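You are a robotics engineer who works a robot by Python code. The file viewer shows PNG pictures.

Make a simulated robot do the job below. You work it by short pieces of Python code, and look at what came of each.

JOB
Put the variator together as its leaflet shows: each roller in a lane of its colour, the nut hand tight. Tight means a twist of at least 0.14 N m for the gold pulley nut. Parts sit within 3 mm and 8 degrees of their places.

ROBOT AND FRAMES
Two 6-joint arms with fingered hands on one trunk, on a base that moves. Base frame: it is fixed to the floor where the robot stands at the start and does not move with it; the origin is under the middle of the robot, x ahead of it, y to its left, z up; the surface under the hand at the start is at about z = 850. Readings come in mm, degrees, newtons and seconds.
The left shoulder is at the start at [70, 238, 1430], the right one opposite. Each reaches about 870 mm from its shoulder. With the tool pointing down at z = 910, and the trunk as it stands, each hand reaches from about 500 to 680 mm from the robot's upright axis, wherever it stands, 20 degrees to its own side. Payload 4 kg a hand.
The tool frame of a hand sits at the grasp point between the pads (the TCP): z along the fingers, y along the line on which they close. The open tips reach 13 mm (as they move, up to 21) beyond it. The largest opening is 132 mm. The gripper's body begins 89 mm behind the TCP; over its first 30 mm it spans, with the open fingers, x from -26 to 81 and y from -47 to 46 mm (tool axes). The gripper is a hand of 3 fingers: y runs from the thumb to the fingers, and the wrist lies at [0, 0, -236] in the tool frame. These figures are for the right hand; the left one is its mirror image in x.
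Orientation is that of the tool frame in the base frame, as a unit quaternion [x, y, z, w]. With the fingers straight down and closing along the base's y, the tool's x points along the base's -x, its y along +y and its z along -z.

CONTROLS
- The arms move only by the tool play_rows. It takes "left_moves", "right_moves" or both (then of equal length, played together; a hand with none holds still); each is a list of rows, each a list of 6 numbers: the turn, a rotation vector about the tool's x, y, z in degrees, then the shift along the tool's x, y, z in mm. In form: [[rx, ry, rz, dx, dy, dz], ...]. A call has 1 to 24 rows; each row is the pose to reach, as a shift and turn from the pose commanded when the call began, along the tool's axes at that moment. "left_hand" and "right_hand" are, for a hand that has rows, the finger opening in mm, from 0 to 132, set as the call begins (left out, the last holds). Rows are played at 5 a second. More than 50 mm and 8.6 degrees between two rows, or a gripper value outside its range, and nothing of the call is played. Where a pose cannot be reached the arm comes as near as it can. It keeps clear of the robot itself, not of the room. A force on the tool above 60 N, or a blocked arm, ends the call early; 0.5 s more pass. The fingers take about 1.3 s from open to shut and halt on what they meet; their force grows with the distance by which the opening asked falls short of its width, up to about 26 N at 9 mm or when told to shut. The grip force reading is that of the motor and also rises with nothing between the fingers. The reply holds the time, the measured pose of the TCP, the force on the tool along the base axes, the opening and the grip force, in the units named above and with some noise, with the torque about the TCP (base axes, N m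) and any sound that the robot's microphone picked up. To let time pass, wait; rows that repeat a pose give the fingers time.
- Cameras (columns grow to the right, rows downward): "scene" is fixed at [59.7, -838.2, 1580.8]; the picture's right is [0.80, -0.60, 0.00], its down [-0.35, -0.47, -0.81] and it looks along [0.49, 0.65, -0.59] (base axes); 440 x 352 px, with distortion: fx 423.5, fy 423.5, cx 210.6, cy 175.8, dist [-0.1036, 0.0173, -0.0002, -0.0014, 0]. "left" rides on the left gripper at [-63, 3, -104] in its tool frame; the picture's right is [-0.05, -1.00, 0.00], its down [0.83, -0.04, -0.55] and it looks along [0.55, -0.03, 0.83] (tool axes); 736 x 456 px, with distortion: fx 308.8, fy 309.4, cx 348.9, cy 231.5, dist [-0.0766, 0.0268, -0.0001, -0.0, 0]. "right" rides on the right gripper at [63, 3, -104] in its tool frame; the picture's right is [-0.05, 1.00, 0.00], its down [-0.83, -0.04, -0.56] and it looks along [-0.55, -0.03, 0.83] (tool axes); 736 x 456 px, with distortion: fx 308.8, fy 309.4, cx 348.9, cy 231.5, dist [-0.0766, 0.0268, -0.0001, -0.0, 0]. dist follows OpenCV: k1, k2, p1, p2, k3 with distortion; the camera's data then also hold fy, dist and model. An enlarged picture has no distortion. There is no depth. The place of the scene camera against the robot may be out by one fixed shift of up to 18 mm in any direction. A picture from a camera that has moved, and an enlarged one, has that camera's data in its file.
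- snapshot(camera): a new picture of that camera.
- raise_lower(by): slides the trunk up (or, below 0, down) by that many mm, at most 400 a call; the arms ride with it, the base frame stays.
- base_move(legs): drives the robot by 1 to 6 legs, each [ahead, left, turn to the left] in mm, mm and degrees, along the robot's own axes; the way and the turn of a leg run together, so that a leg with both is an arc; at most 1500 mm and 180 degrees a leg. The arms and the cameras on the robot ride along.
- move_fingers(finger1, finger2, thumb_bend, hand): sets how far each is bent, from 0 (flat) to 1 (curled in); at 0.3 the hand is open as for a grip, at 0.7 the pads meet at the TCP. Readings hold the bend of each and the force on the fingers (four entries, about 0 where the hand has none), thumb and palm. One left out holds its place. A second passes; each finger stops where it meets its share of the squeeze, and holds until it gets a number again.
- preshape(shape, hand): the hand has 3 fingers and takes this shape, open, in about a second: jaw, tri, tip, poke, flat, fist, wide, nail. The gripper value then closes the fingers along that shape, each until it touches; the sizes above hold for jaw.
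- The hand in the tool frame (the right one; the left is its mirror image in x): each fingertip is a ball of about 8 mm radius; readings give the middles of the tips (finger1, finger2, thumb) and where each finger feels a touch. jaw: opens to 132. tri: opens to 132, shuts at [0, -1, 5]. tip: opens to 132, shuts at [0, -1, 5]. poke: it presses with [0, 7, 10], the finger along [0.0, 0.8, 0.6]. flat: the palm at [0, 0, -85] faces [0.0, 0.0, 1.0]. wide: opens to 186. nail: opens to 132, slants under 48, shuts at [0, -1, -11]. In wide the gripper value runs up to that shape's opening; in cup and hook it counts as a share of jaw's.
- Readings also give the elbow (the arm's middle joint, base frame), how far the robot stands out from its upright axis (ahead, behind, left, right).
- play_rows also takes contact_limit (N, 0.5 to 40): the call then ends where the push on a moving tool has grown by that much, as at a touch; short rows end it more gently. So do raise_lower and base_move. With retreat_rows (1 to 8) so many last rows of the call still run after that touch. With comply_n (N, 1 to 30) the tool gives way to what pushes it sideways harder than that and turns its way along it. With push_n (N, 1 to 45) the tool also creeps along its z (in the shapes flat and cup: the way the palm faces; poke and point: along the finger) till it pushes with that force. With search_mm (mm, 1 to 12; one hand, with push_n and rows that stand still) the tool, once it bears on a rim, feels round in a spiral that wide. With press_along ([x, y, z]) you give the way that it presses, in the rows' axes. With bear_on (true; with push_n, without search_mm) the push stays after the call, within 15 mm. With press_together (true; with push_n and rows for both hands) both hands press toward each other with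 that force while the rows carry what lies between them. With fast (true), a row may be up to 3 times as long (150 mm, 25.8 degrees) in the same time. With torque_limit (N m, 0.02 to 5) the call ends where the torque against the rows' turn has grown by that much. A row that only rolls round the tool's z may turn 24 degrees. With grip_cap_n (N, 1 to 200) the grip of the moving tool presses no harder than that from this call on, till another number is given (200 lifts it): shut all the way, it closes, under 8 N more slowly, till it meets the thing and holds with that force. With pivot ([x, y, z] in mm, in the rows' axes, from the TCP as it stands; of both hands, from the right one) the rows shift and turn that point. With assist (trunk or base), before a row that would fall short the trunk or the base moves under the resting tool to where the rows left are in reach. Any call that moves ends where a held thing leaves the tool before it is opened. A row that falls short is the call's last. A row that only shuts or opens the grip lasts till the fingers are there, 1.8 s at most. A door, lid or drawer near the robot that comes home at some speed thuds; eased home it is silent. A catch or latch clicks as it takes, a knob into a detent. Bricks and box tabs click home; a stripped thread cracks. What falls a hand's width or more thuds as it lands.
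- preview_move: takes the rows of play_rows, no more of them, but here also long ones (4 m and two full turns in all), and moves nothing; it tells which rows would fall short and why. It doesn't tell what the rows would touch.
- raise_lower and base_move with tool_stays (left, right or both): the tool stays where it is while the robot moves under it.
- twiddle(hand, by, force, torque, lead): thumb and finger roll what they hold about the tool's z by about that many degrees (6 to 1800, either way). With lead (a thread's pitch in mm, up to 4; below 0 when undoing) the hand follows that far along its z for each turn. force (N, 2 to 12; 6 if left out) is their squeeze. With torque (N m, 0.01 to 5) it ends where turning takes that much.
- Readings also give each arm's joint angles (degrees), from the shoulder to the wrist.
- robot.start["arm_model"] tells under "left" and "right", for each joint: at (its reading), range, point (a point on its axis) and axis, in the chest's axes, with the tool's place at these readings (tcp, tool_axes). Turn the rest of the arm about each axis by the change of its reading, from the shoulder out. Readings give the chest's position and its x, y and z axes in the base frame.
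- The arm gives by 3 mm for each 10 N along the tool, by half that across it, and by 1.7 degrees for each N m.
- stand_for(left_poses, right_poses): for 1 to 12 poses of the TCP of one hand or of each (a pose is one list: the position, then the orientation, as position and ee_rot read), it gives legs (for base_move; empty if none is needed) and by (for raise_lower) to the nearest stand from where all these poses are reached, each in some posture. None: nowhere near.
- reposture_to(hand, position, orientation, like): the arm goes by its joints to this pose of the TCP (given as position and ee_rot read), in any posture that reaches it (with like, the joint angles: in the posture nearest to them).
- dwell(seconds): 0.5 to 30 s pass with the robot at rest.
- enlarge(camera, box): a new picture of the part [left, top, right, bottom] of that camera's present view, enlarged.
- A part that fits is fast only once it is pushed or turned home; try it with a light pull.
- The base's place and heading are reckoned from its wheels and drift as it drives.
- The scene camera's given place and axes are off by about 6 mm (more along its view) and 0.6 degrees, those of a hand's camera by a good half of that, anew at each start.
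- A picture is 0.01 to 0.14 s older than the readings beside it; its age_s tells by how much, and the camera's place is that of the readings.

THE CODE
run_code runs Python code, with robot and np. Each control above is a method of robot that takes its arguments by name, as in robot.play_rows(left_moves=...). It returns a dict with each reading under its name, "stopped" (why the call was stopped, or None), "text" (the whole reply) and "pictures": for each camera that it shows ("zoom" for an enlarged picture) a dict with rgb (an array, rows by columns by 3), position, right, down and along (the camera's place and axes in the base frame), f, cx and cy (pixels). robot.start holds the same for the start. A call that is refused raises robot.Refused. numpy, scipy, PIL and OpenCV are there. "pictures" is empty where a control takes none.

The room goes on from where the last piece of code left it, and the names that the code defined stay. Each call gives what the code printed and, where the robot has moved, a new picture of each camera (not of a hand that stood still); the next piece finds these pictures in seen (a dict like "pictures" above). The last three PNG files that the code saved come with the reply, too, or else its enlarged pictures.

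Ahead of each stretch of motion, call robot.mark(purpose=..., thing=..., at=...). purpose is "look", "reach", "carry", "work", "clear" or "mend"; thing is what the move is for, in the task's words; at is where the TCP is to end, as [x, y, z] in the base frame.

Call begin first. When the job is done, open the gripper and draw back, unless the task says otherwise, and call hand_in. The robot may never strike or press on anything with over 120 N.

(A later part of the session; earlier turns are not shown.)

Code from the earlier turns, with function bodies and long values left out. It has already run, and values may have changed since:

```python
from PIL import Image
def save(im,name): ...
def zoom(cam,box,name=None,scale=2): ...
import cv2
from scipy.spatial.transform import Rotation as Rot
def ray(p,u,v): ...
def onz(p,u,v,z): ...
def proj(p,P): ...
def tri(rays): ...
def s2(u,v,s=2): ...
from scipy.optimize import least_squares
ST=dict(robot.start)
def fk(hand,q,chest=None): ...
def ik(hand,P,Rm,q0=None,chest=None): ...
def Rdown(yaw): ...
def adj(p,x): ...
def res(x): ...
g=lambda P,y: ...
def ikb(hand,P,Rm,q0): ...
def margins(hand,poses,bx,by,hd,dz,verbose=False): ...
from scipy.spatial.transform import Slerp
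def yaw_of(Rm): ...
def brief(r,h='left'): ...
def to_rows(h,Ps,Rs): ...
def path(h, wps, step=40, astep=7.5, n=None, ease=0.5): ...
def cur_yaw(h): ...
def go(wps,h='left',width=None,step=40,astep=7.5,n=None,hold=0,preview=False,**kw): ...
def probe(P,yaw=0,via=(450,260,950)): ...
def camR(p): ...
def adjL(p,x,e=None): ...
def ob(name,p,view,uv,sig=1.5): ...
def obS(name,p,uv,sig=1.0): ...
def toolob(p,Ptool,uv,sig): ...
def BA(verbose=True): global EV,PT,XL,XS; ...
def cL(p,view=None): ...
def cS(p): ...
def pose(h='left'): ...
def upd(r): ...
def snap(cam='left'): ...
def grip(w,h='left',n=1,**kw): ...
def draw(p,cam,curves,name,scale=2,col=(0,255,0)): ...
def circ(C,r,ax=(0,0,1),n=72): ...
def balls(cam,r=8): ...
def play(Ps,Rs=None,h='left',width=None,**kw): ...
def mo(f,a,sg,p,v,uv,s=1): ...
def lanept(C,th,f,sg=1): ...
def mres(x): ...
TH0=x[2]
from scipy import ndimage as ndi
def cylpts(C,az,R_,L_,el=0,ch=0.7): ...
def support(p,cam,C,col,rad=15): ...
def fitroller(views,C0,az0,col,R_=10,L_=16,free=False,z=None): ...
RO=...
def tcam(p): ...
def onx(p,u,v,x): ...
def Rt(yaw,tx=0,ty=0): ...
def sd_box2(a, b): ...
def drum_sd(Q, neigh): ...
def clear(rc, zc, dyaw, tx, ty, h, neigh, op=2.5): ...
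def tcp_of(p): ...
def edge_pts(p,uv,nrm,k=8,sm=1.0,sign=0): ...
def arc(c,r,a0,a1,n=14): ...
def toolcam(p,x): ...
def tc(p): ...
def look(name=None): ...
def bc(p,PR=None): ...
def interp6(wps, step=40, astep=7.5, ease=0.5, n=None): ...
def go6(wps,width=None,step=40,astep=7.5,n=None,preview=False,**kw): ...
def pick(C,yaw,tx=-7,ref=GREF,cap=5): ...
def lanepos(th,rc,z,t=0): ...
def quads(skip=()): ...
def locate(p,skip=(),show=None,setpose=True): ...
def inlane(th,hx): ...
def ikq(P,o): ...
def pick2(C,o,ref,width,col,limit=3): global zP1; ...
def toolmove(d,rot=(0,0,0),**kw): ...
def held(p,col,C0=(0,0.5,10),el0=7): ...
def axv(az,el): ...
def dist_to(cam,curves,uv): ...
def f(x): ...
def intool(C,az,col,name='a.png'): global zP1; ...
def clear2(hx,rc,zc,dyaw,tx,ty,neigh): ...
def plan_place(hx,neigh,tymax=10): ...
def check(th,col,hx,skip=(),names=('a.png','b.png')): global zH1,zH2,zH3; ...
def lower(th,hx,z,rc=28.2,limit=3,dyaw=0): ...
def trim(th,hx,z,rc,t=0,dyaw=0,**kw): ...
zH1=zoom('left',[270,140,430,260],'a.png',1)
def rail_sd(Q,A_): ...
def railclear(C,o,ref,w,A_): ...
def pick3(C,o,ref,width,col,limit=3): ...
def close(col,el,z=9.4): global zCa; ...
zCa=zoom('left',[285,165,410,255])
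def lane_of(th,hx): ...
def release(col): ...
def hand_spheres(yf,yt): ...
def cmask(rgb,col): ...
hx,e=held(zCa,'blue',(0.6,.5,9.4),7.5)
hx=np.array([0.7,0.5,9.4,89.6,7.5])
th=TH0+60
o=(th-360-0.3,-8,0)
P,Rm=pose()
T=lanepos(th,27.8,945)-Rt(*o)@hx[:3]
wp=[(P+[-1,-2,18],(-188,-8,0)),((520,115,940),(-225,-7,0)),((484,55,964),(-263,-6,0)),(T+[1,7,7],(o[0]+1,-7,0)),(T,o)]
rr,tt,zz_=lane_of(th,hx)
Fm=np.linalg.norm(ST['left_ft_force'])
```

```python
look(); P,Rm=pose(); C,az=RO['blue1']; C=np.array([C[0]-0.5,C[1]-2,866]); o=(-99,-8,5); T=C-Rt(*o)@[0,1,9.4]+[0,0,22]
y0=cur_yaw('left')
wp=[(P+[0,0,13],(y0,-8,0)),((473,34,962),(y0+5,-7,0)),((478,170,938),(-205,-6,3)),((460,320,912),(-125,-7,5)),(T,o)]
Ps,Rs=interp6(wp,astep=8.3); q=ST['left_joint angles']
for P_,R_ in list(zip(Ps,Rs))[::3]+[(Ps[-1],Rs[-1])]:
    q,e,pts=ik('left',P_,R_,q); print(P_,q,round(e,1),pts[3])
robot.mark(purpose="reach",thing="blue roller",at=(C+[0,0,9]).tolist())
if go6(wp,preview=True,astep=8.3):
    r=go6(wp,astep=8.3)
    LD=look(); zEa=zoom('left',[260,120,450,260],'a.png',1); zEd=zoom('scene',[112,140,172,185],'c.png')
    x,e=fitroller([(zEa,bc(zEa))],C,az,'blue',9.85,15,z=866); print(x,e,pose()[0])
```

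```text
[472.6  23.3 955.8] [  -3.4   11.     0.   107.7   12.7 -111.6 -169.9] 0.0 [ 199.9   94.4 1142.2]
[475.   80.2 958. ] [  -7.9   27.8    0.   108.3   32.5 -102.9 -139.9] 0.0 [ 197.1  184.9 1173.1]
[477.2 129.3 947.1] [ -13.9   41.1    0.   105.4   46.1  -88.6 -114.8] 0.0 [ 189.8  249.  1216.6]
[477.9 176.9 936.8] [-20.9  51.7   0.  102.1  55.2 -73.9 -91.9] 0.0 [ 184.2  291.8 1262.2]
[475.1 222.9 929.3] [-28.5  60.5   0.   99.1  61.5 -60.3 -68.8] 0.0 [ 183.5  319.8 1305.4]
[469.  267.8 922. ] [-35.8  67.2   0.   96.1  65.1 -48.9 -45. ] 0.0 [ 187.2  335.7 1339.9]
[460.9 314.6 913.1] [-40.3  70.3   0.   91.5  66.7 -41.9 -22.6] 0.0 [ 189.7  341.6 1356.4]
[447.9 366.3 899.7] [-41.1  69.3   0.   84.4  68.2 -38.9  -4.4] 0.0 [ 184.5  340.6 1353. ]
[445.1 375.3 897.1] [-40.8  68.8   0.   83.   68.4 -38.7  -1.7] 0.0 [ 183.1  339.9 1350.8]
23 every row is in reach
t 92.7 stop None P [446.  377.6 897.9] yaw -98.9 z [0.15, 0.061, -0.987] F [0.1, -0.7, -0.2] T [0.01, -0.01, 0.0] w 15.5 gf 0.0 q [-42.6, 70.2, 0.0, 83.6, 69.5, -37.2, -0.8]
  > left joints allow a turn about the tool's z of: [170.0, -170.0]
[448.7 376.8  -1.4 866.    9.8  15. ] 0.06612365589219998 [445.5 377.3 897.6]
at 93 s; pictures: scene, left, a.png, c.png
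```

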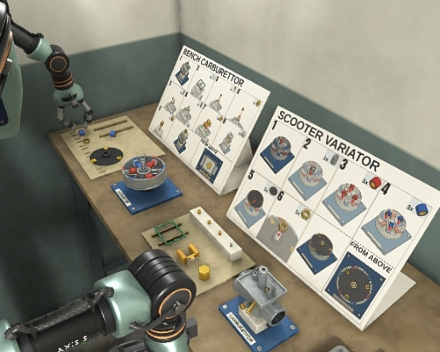

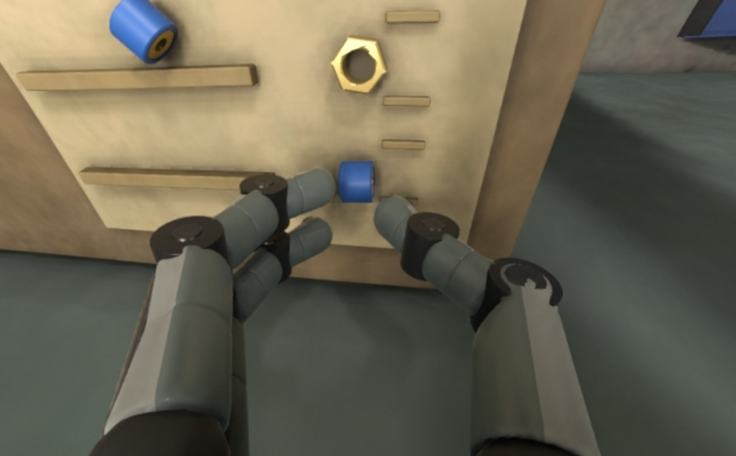

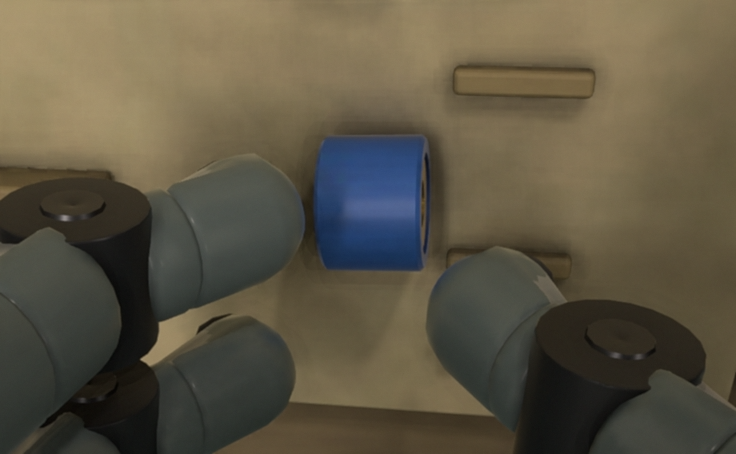

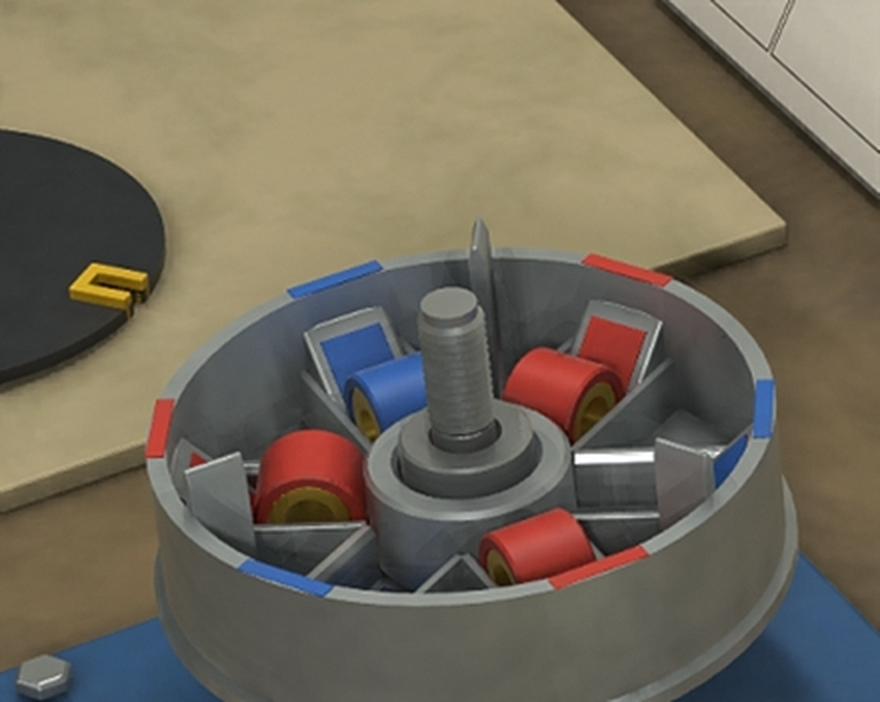

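```python
zN=zoom('left',[300,25,424,105],'c.png',1); cN=bc(zN); zB2=zoom('left',[60,0,270,130]); cB2=bc(zB2)
C=np.array([x[0],x[1],866]); o=(x[2]-90,-8,5)
r,inT=pick3(C,o,[0.5,0.8,9.4],25,'blue')
if abs(inT[0]-.5)<1.6 and abs(inT[1]-1)<2.5 and 8.3<inT[2]<10.3: hx=close('blue',8)
```

```text
t 94.4 stop None P [446.9 375.  874.6] yaw -91.4 z [0.143, 0.082, -0.986] F [0.2, -0.1, 0.0] T [-0.03, 0.0, 0.02] w 25.6 gf 0.0 q [-35.1, 62.0, 0.0, 80.5, 61.4, -42.9, 4.4]
  > left joints allow a turn about the tool's z of: [170.0, -160.0]
[447.8 377.3  -1.3 866.    9.8  15. ] 0.02 in tool [2.  0.5 9.3] None
t 95.6 stop None P [446.9 375.1 874.7] yaw -91.4 z [0.143, 0.082, -0.986] F [0.8, 0.6, 0.0] T [-0.04, 0.0, 0.01] w 10.0 gf 5.1 q [-35.2, 62.0, 0.0, 80.6, 61.4, -42.9, 4.4]
  > left joints allow a turn about the tool's z of: [170.0, -160.0]
[[-12.2, 11.5, 5.2], [12.6, 13.7, 6.2], [-0.2, -13.4, 4.1]] [1.9, 2.5, 0.1, 0.0, 4.6, 0.0] [[-7.1, 7.7, 6.8], [9.3, 9.0, 6.3], [0.4, -6.0, 5.2]]
held [ 0.9  0.7  7.8 90.3 11.2] 0.23
at 96 s; pictures: scene, left, c.png, a.png, b.png
```

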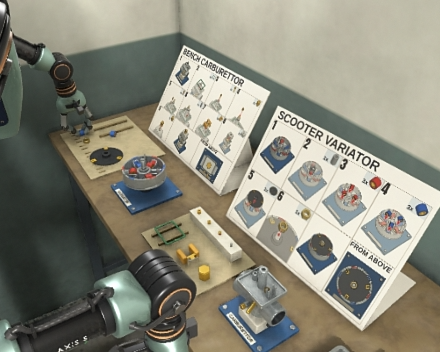

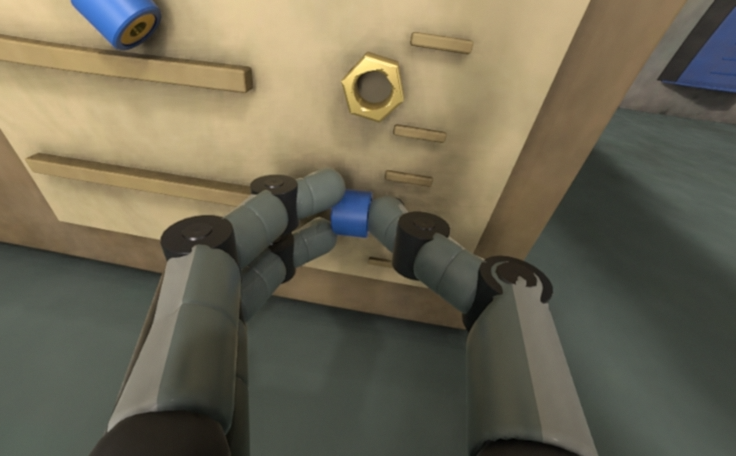

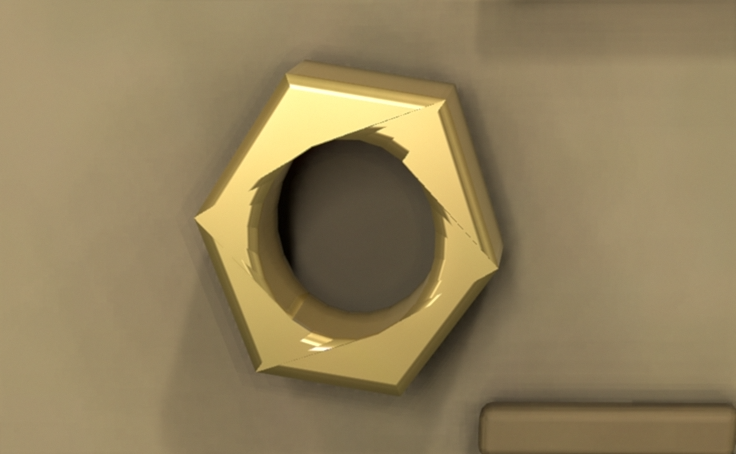

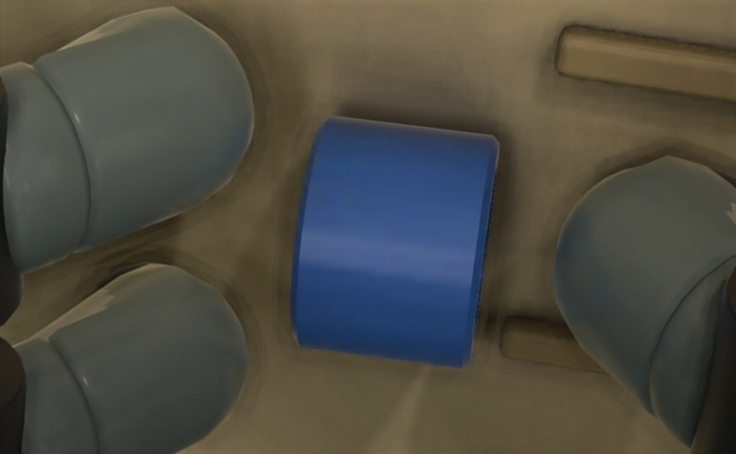

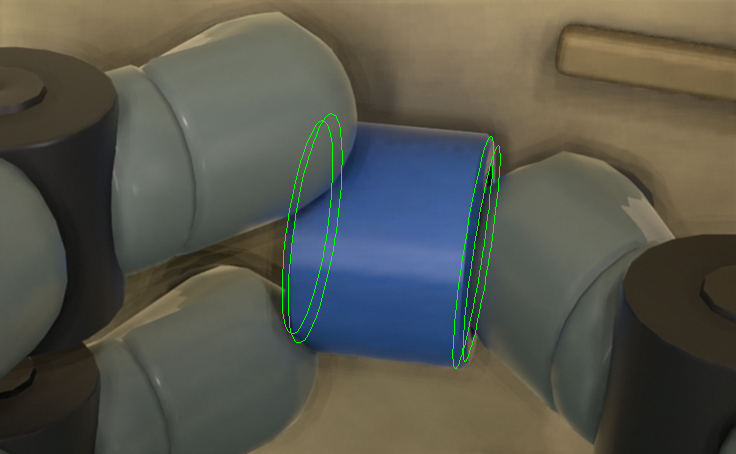

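```python
hx,e=held(zCa,'blue',(1.9,.9,9.3),8); print(hx,e)
hx=np.array([1.8,0.9,9.2,90.5,8.]); hm=hx*[-1,1,1,-1,1]+[0,0,0,180,0]
b=plan_place(hm,1); print(b)
_,rc,zc,dyaw,tx,ty,_=b
th=TH0+180; o=(th-360-dyaw,tx+1,-ty); P,Rm=pose(); T=lanepos(th,rc+0.5,946)-Rt(*o)@hx[:3]
wp=[(P+[1,-2,18],(-92,-8,5)),((458,250,925),(-112,-8,3)),((445,90,960),(-140,-8,-1)),((433,10,968),(o[0]+2,o[1],o[2]*.8)),(T+[-2,3,7],o),(T,o)]
robot.mark(purpose="carry",thing="blue roller",at=(lanepos(th,28,937)).tolist())
if go6(wp,preview=True,step=34):
    r=go6(wp,step=34); check(th,'blue',hx,skip=(0,2,4))
```

```text
[ 2.2  0.8  9.5 88.5 11.7] 0.14274815857106662
(np.float64(930.05), 27.6, np.float64(928.5), np.float64(2.5), np.float64(-10.0), np.float64(10.0), {'hub': 2.2, 'sleeve': 3.5, 'shaft': 7.5, 'rim': 2.9, 'rib': 0.5, 'wall': 6.6, 'nb': 0.5, 'rollhub': 2.2})
14 every row is in reach
t 99.4 stop None P [443.8 -18.6 953.9] yaw -156.5 z [-0.098, -0.208, -0.973] F [-0.1, -0.1, -0.1] T [0.04, 0.01, 0.04] w 9.0 gf 5.0 q [-11.3, 12.9, 0.0, 114.3, 26.5, -104.0, -47.6]
  > left joints allow a turn about the tool's z of: [120.0, -220.0]
locate n 91 med mm 0.122 corr [-0.85, 0.5, -0.84, 0.58, -0.06, -0.02]
held now [ 1.8  0.9  8.7 88.8  8.9] 0.42 [[-4.7, 7.9, 7.5], [8.8, 9.0, 5.1], [1.1, -5.6, 5.2]]
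roller r 29.5 t 1.1 z 943.8 daz -4.2 el 0.5
at 99 s; pictures: scene, left, b.png, a.png
```

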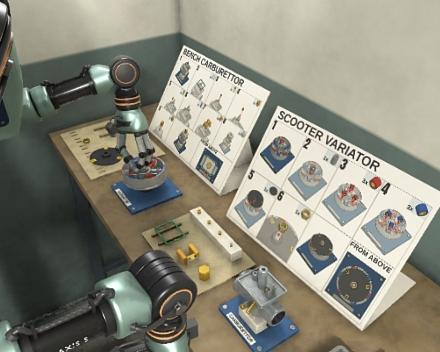

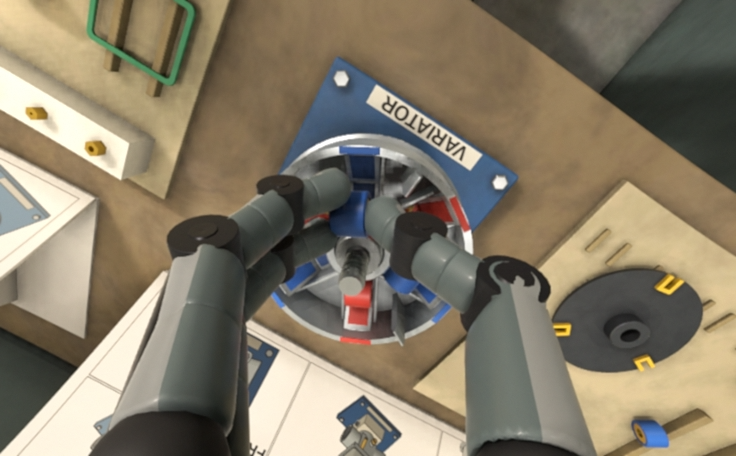

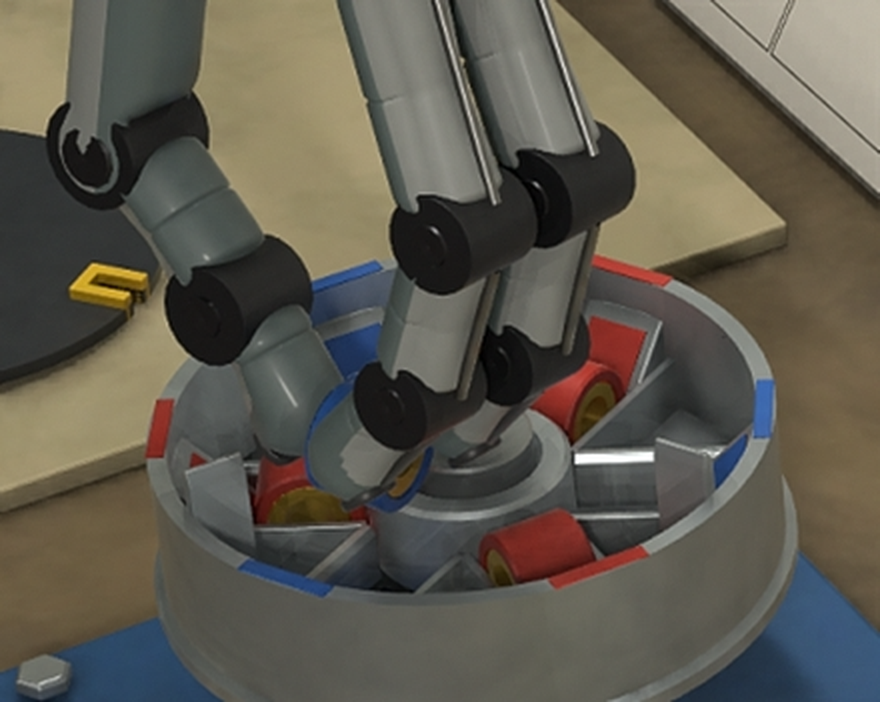

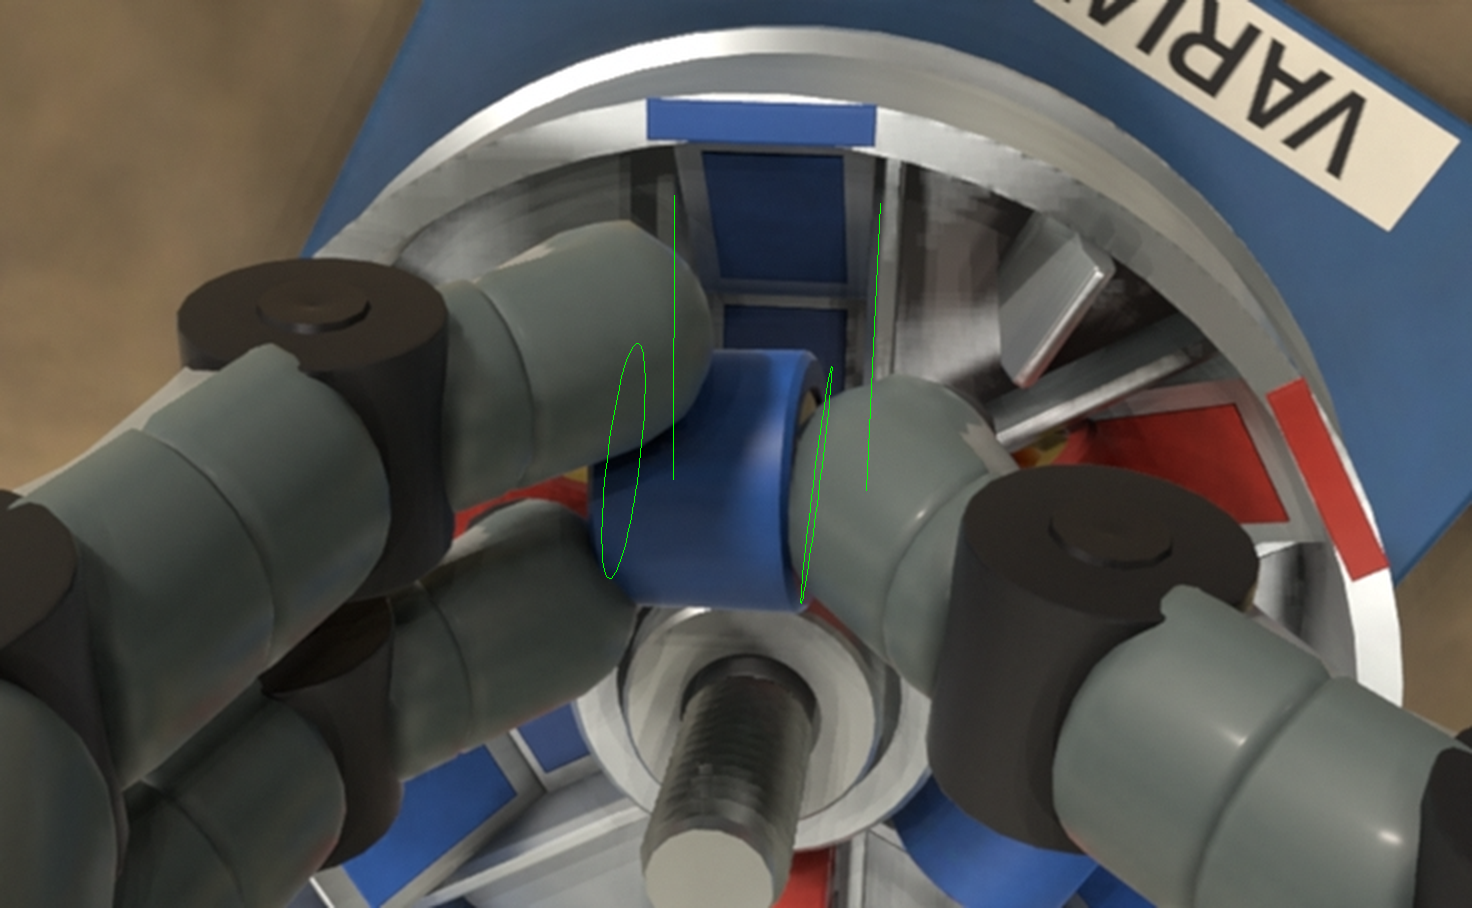

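```python
Image.fromarray(zH1['rgb']).resize((1472,908),Image.LANCZOS).save('a.png')
zS=zoom('scene',[124,160,154,184],'b.png'); print(ST['left_fingertips'],ST['left_finger forces'])
```

```text
[[-12.3, 10.2, 4.5], [12.6, 13.7, 6.2], [0.6, -11.4, 3.8]] [0.9, 3.9, 0.0, 0.1, 4.1, 0.1]
at 99 s; pictures: a.png, b.png
```

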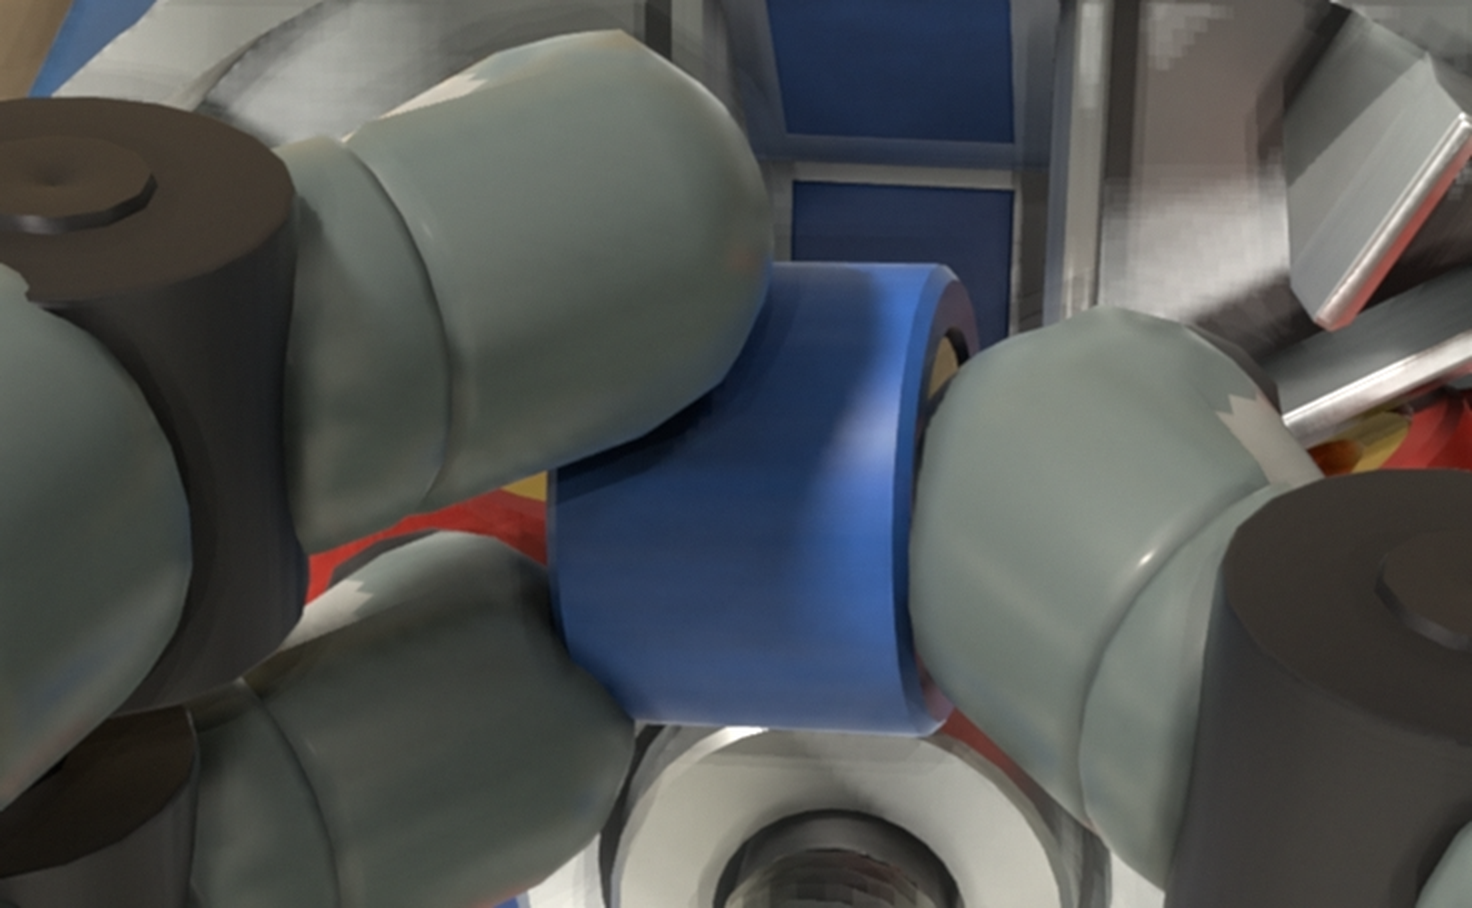

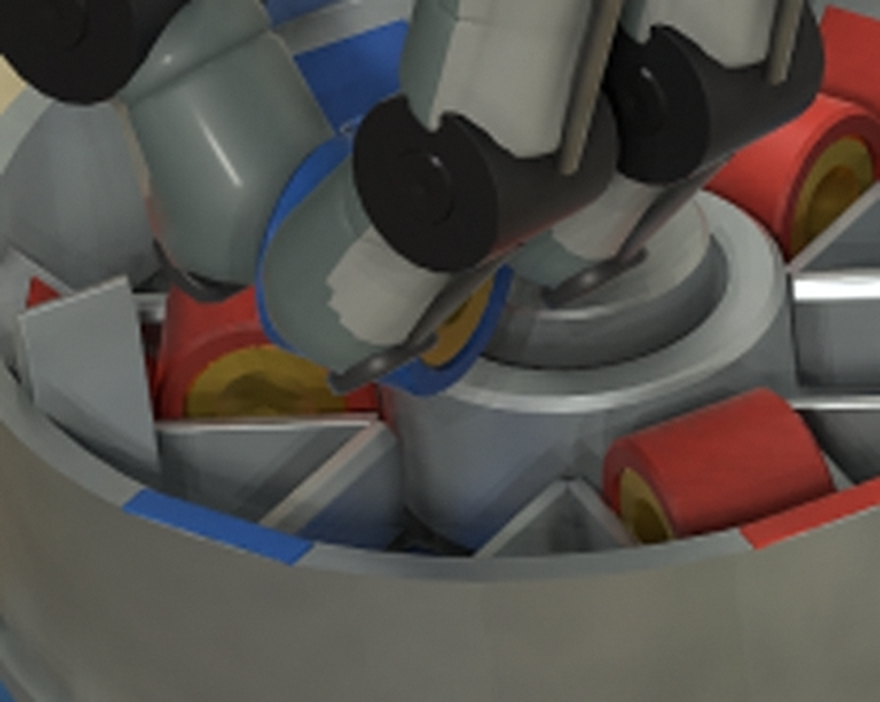

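```python
def fit_edges(p,sil,rimT,faceT,outF,x0,sc=2):
    cam=tc(p); k=cam['f']/140; S2=lambda u:s2(*u,sc) if sc>1 else u
    def f(x):
        C=x[:3];a=axv(x[3],x[4]); r=[]
        r+=[dist_to(cam,[circ(C-a*6.8,9.9,a,1440)],S2(u))/k for u in rimT]+[dist_to(cam,[circ(C-a*7.5,9.2,a,1440)],S2(u))/k for u in faceT]
        Hh=cv2.convexHull(proj(cam,np.vstack(cylpts(C,x[3],9.9,15,x[4]))).astype(np.float32))
        r+=[cv2.pointPolygonTest(Hh,tuple(map(float,S2(u))),True)/k for u in outF+sil]
        return np.r_[r,(x[2]-x0[2])*0.05]
    s=least_squares(f,x0,diff_step=1e-3,x_scale=[1,1,1,5,5]); return s.x,np.round(s.fun,2)
h2,e=fit_edges(zH1,[(775,263),(935,264),(640,723),(925,736)],[(915,300),(900,400),(893,520),(895,640),(908,710)],[(950,280),(930,330),(916,420),(971,312)],[(548,500),(550,570),(566,645)],[2,2,9.5,83,18]); print(h2,e.tolist())
inlane(th,h2); P,Rm=pose()
cs=cS(zS); draw(zS,cs,[q@Rm.T+P for q in cylpts(h2[:3],h2[3],9.9,15,h2[4])[:2]]+[np.vstack([q,q[:1]]) for c_,q in quads(range(6))],'b.png'); draw(zH1,tc(zH1),cylpts(h2[:3],h2[3],9.9,15,h2[4]),'a.png',1)
```

```text
[ 2.1  1.2  8.7 81.4 11.6] [0.02, 0.09, 0.06, 0.08, 0.06, 0.09, 0.01, 0.05, 0.01, 0.01, -0.03, 0.13, -0.03, -0.01, -0.02, -0.12, -0.04]
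roller r 29.1 t 1.3 z 944.2 daz 4.0 el -4.6
at 99 s; pictures: b.png, a.png
```

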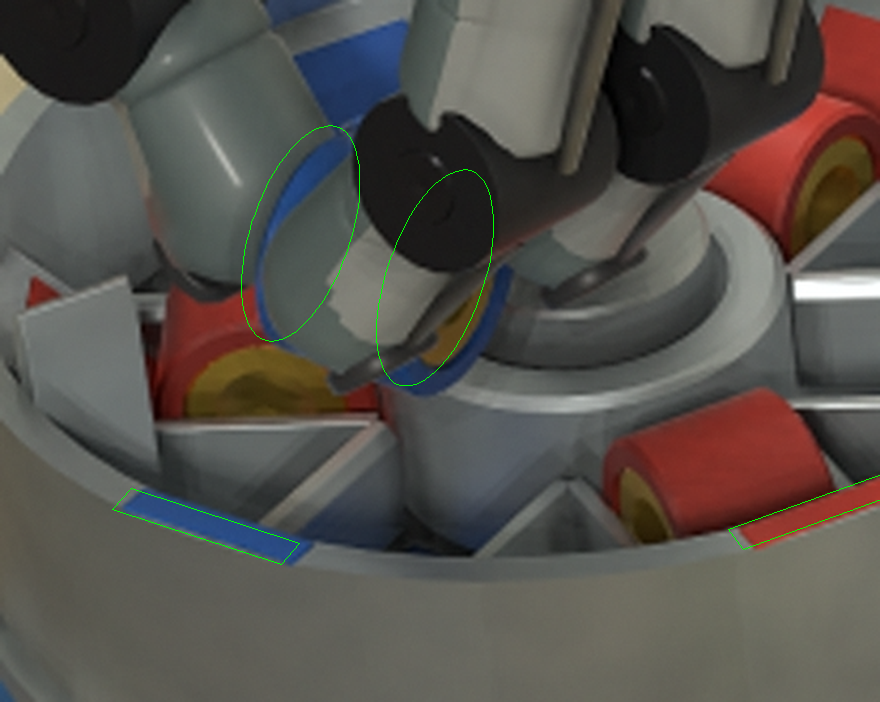

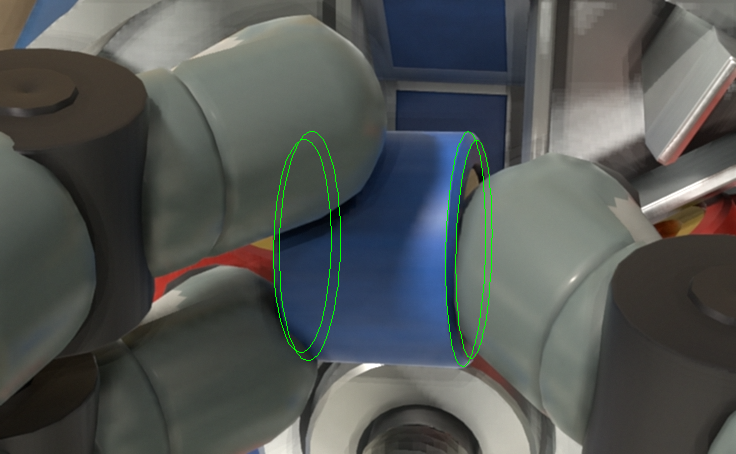

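```python
def squared(th,hx,roll=0):
    P,Rm=pose(); a=Rm@axv(hx[3],hx[4]); t=np.array([-np.sin(np.radians(th)),np.cos(np.radians(th)),0]); t*=np.sign(t@a)
    v=np.cross(a,t); return Rot.from_rotvec(t*np.radians(roll)).as_matrix()@Rot.from_rotvec(v/np.linalg.norm(v)*np.arcsin(np.linalg.norm(v))).as_matrix()@Rm
def clear3(th,hx,R2,rc,zc,blue=True):
    ft=np.array(ST['left_fingertips']); Rl=Rot.from_euler('z',-th,degrees=True).as_matrix(); out={}
    for y1,y2,yt in ((ft[0,1],ft[1,1],-ft[2,1]),(16,16,17.3)):
        S_=hand_spheres(0,yt); S_[:11,1]+=y1; S_[11:22,1]+=y2
        Q=(S_[:,:3]-hx[:3])@(Rl@R2).T+[rc,0,zc]
        if blue: Q[:,1]*=-1
        for k,v in drum_sd(Q,blue).items(): out[k]=round(min(out.get(k,99),float((v-S_[:,3]).min())),1)
    return out
hx=h2.copy(); hx[2]=9.0;hx[0]=2.25
for roll in (0,3,6):
    R2=squared(th,hx,roll); print(roll,np.round(R2[:,2],2).tolist(),clear3(th,hx,R2,27.6,927.5))
def lower2(th,hx,R2,z,rc,limit=3):
    P,Rm=pose(); C=P+Rm@hx[:3]; D=lanepos(th,rc,z)-C; sl=Slerp([0,1],Rot.from_matrix(np.array([Rm,R2])))
    Rs=[sl(w).as_matrix() for w in (.55,1,1,1)]
    return play([C+D*w-R_@hx[:3] for w,R_ in zip(([.7,.7,.15],[1,1,.42],[1,1,.8],[1,1,1]),Rs)],Rs,contact_limit=limit)
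```

```text
0 [-0.08, -0.26, -0.96] {'hub': 3.4, 'sleeve': 4.5, 'shaft': 9.0, 'rim': 2.0, 'rib': 1.1, 'wall': 4.7, 'nb': -1.5}
3 [-0.03, -0.24, -0.97] {'hub': 3.7, 'sleeve': 4.9, 'shaft': 9.2, 'rim': 1.9, 'rib': 1.0, 'wall': 4.8, 'nb': -1.4}
6 [0.01, -0.22, -0.98] {'hub': 4.0, 'sleeve': 5.4, 'shaft': 9.5, 'rim': 1.2, 'rib': 0.9, 'wall': 4.9, 'nb': -1.3}
at 99 s; pictures: none, as the robot has not moved
```

```python
R2=squared(th,hx,3)
r=lower2(th,hx,R2,928.0,27.8)
check(th,'blue',hx,names=('c.png','b.png')); print(ST['left_fingertips'],ST['left_finger forces'])
draw(zH1,tc(zH1),cylpts(h2[:3],h2[3],9.9,15,h2[4]),'a.png',1)
```

```text
t 100.8 stop None P [443.1 -15.9 937.3] yaw -161.4 z [-0.032, -0.254, -0.967] F [0.2, -0.2, 0.3] T [0.02, 0.0, 0.02] w 8.9 gf 5.5 q [-14.9, 15.5, 0.0, 113.7, 29.7, -95.3, -52.9]
  > left joints allow a turn about the tool's z of: [120.0, -220.0]
locate n 115 med mm 0.127 corr [-0.06, 0.23, -0.5, 0.28, -0.01, 0.07]
held now [ 2.2  1.1  9.2 86.2 10.5] 0.67 [[-5.5, 8.4, 6.1], [8.6, 9.6, 4.9], [1.1, -5.5, 4.4]]
roller r 27.4 t -0.5 z 927.9 daz -0.1 el 0.4
[[-12.3, 10.2, 4.5], [12.6, 13.7, 6.2], [0.6, -11.4, 3.8]] [1.2, 4.0, 0.0, 0.0, 3.9, 0.0]
at 101 s; pictures: scene, left, b.png, c.png, a.png
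```

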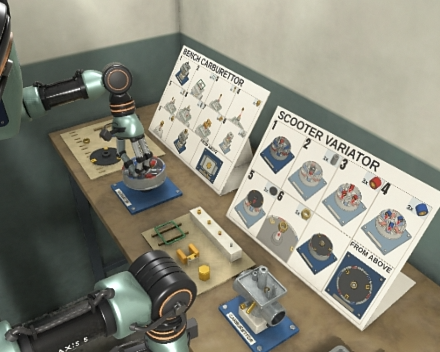

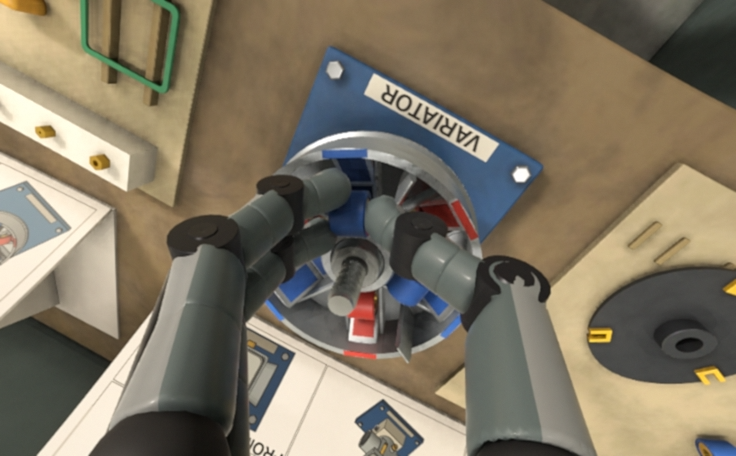

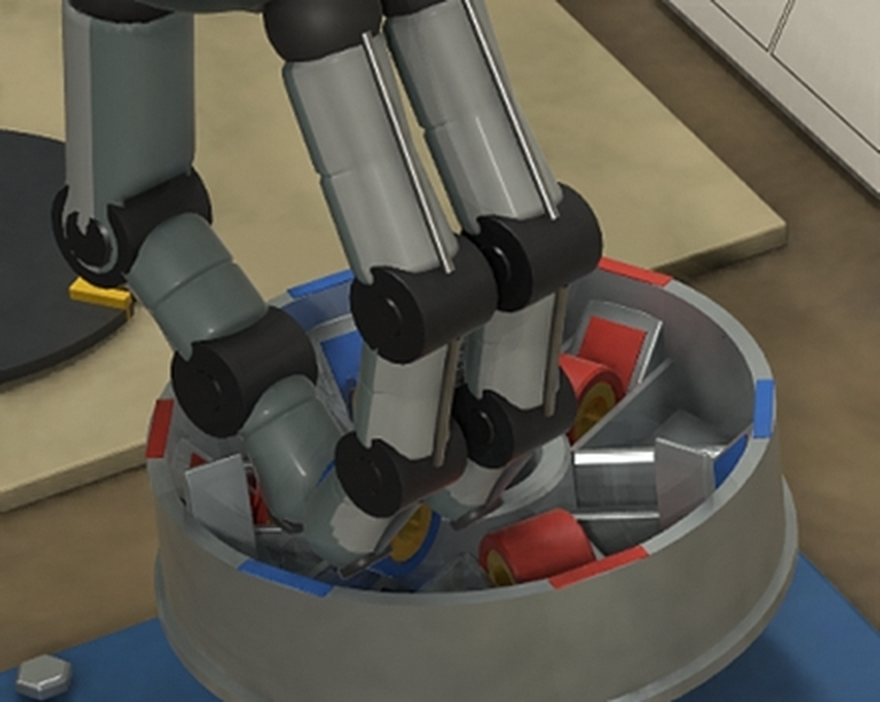

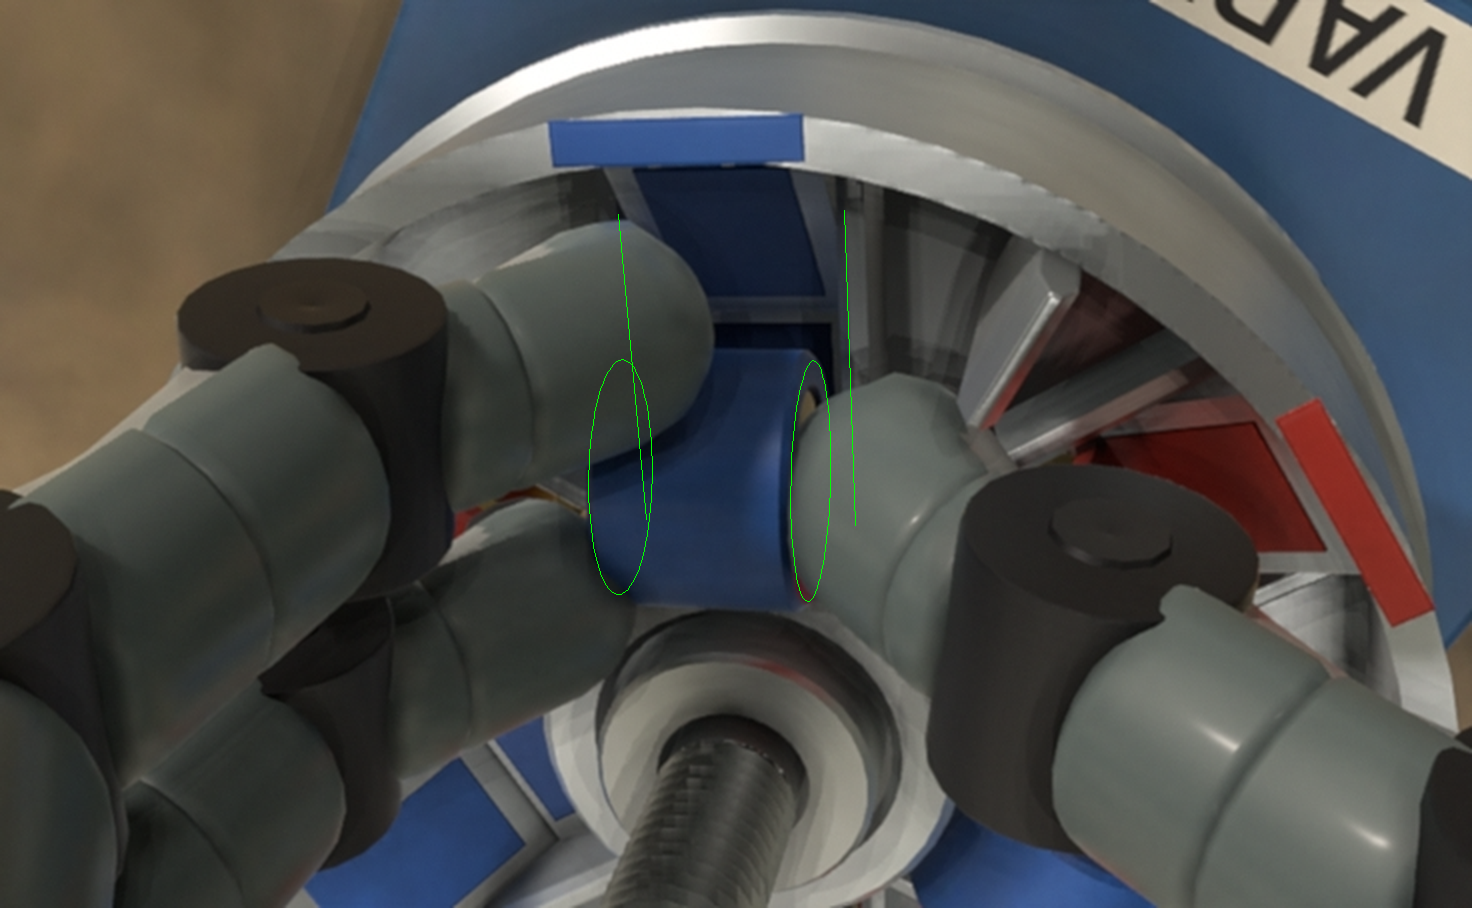

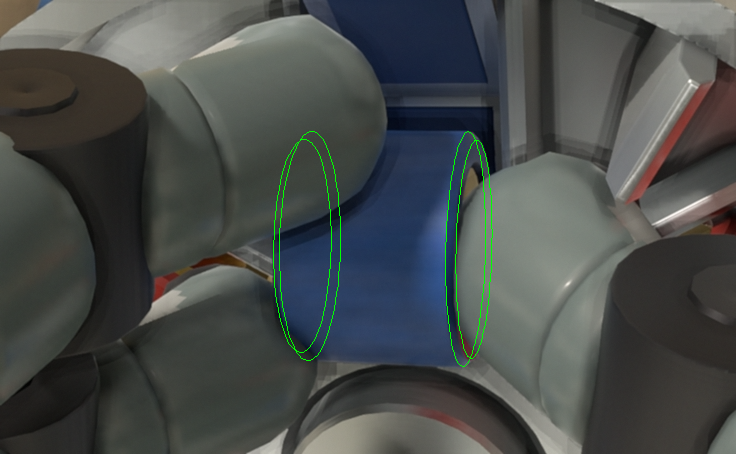

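```python
release('blue')
```

```text
t 102.0 stop None P [443.1 -15.7 937.2] yaw -161.4 z [-0.033, -0.252, -0.967] F [-0.8, -1.1, -0.1] T [0.03, 0.01, 0.05] w 13.8 gf 0.1 q [-14.9, 15.5, 0.0, 113.7, 29.7, -95.2, -52.8]
  > left joints allow a turn about the tool's z of: [120.0, -220.0]
[[-12.0, 13.9, 5.3], [12.1, 16.6, 5.1], [0.2, -15.1, 3.8]] [0.0, 0.1, 0.0, 0.0, 0.9, 0.1] [None, None, [4.9, -21.8, 7.4]]
at 102 s; pictures: scene, left, a.png, b.png
```

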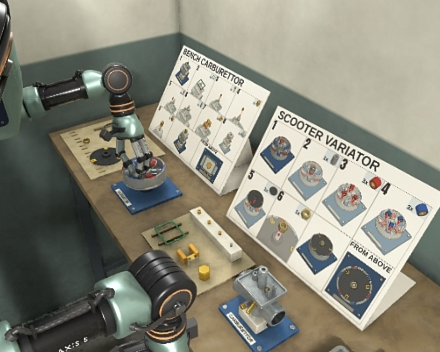

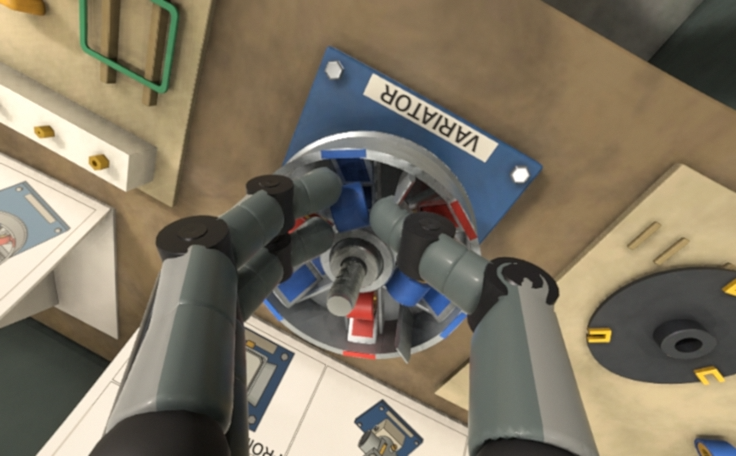

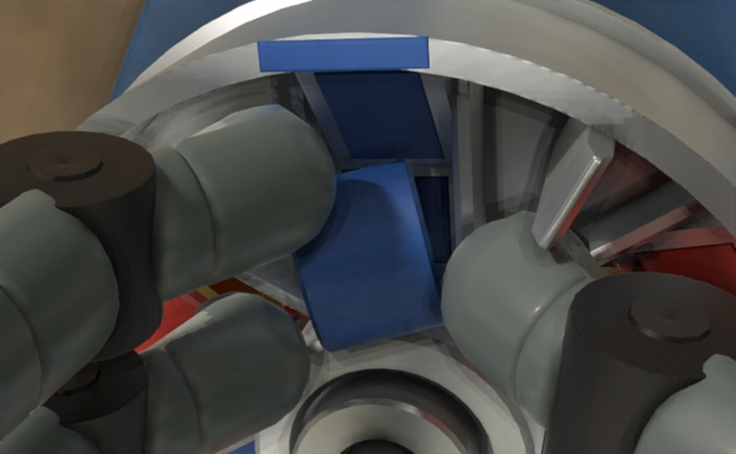

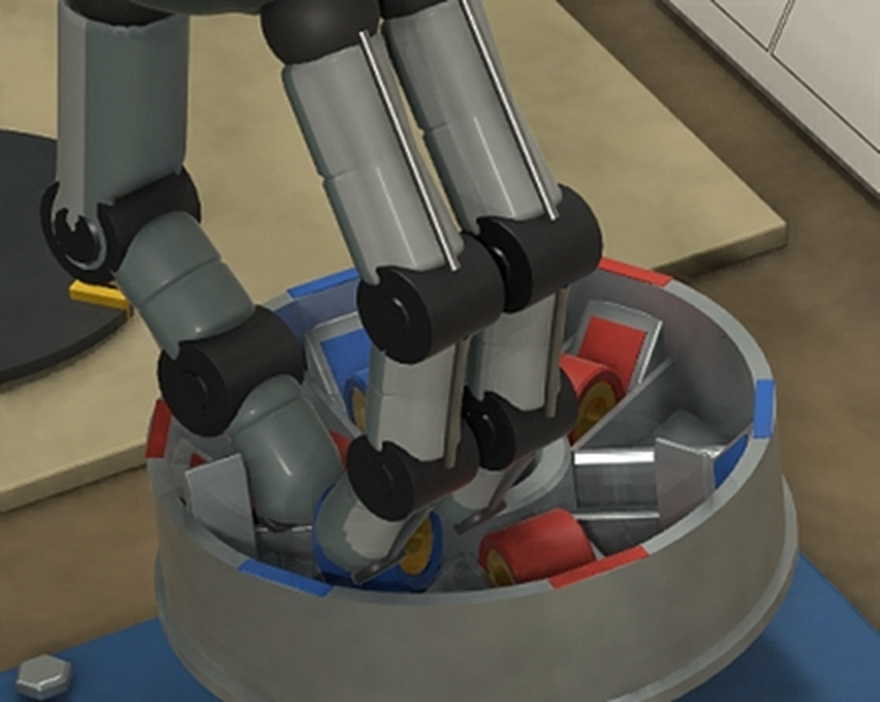

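```python
look(); zH2=zoom('left',[190,0,550,330]); locate(zH2)
zH1=zoom('left',[295,160,410,240]); im=np.clip(255*(zH1['rgb']/255.)**0.7*1.15,0,255).astype(np.uint8); Image.fromarray(im).resize((1472,908),Image.LANCZOS).save('a.png')
zS=zoom('scene',[124,160,154,184],'b.png')
```

```text
locate n 112 med mm 0.125 corr [-0.16, 0.47, -0.9, 0.22, 0.01, 0.06]
at 102 s; pictures: a.png, b.png
```

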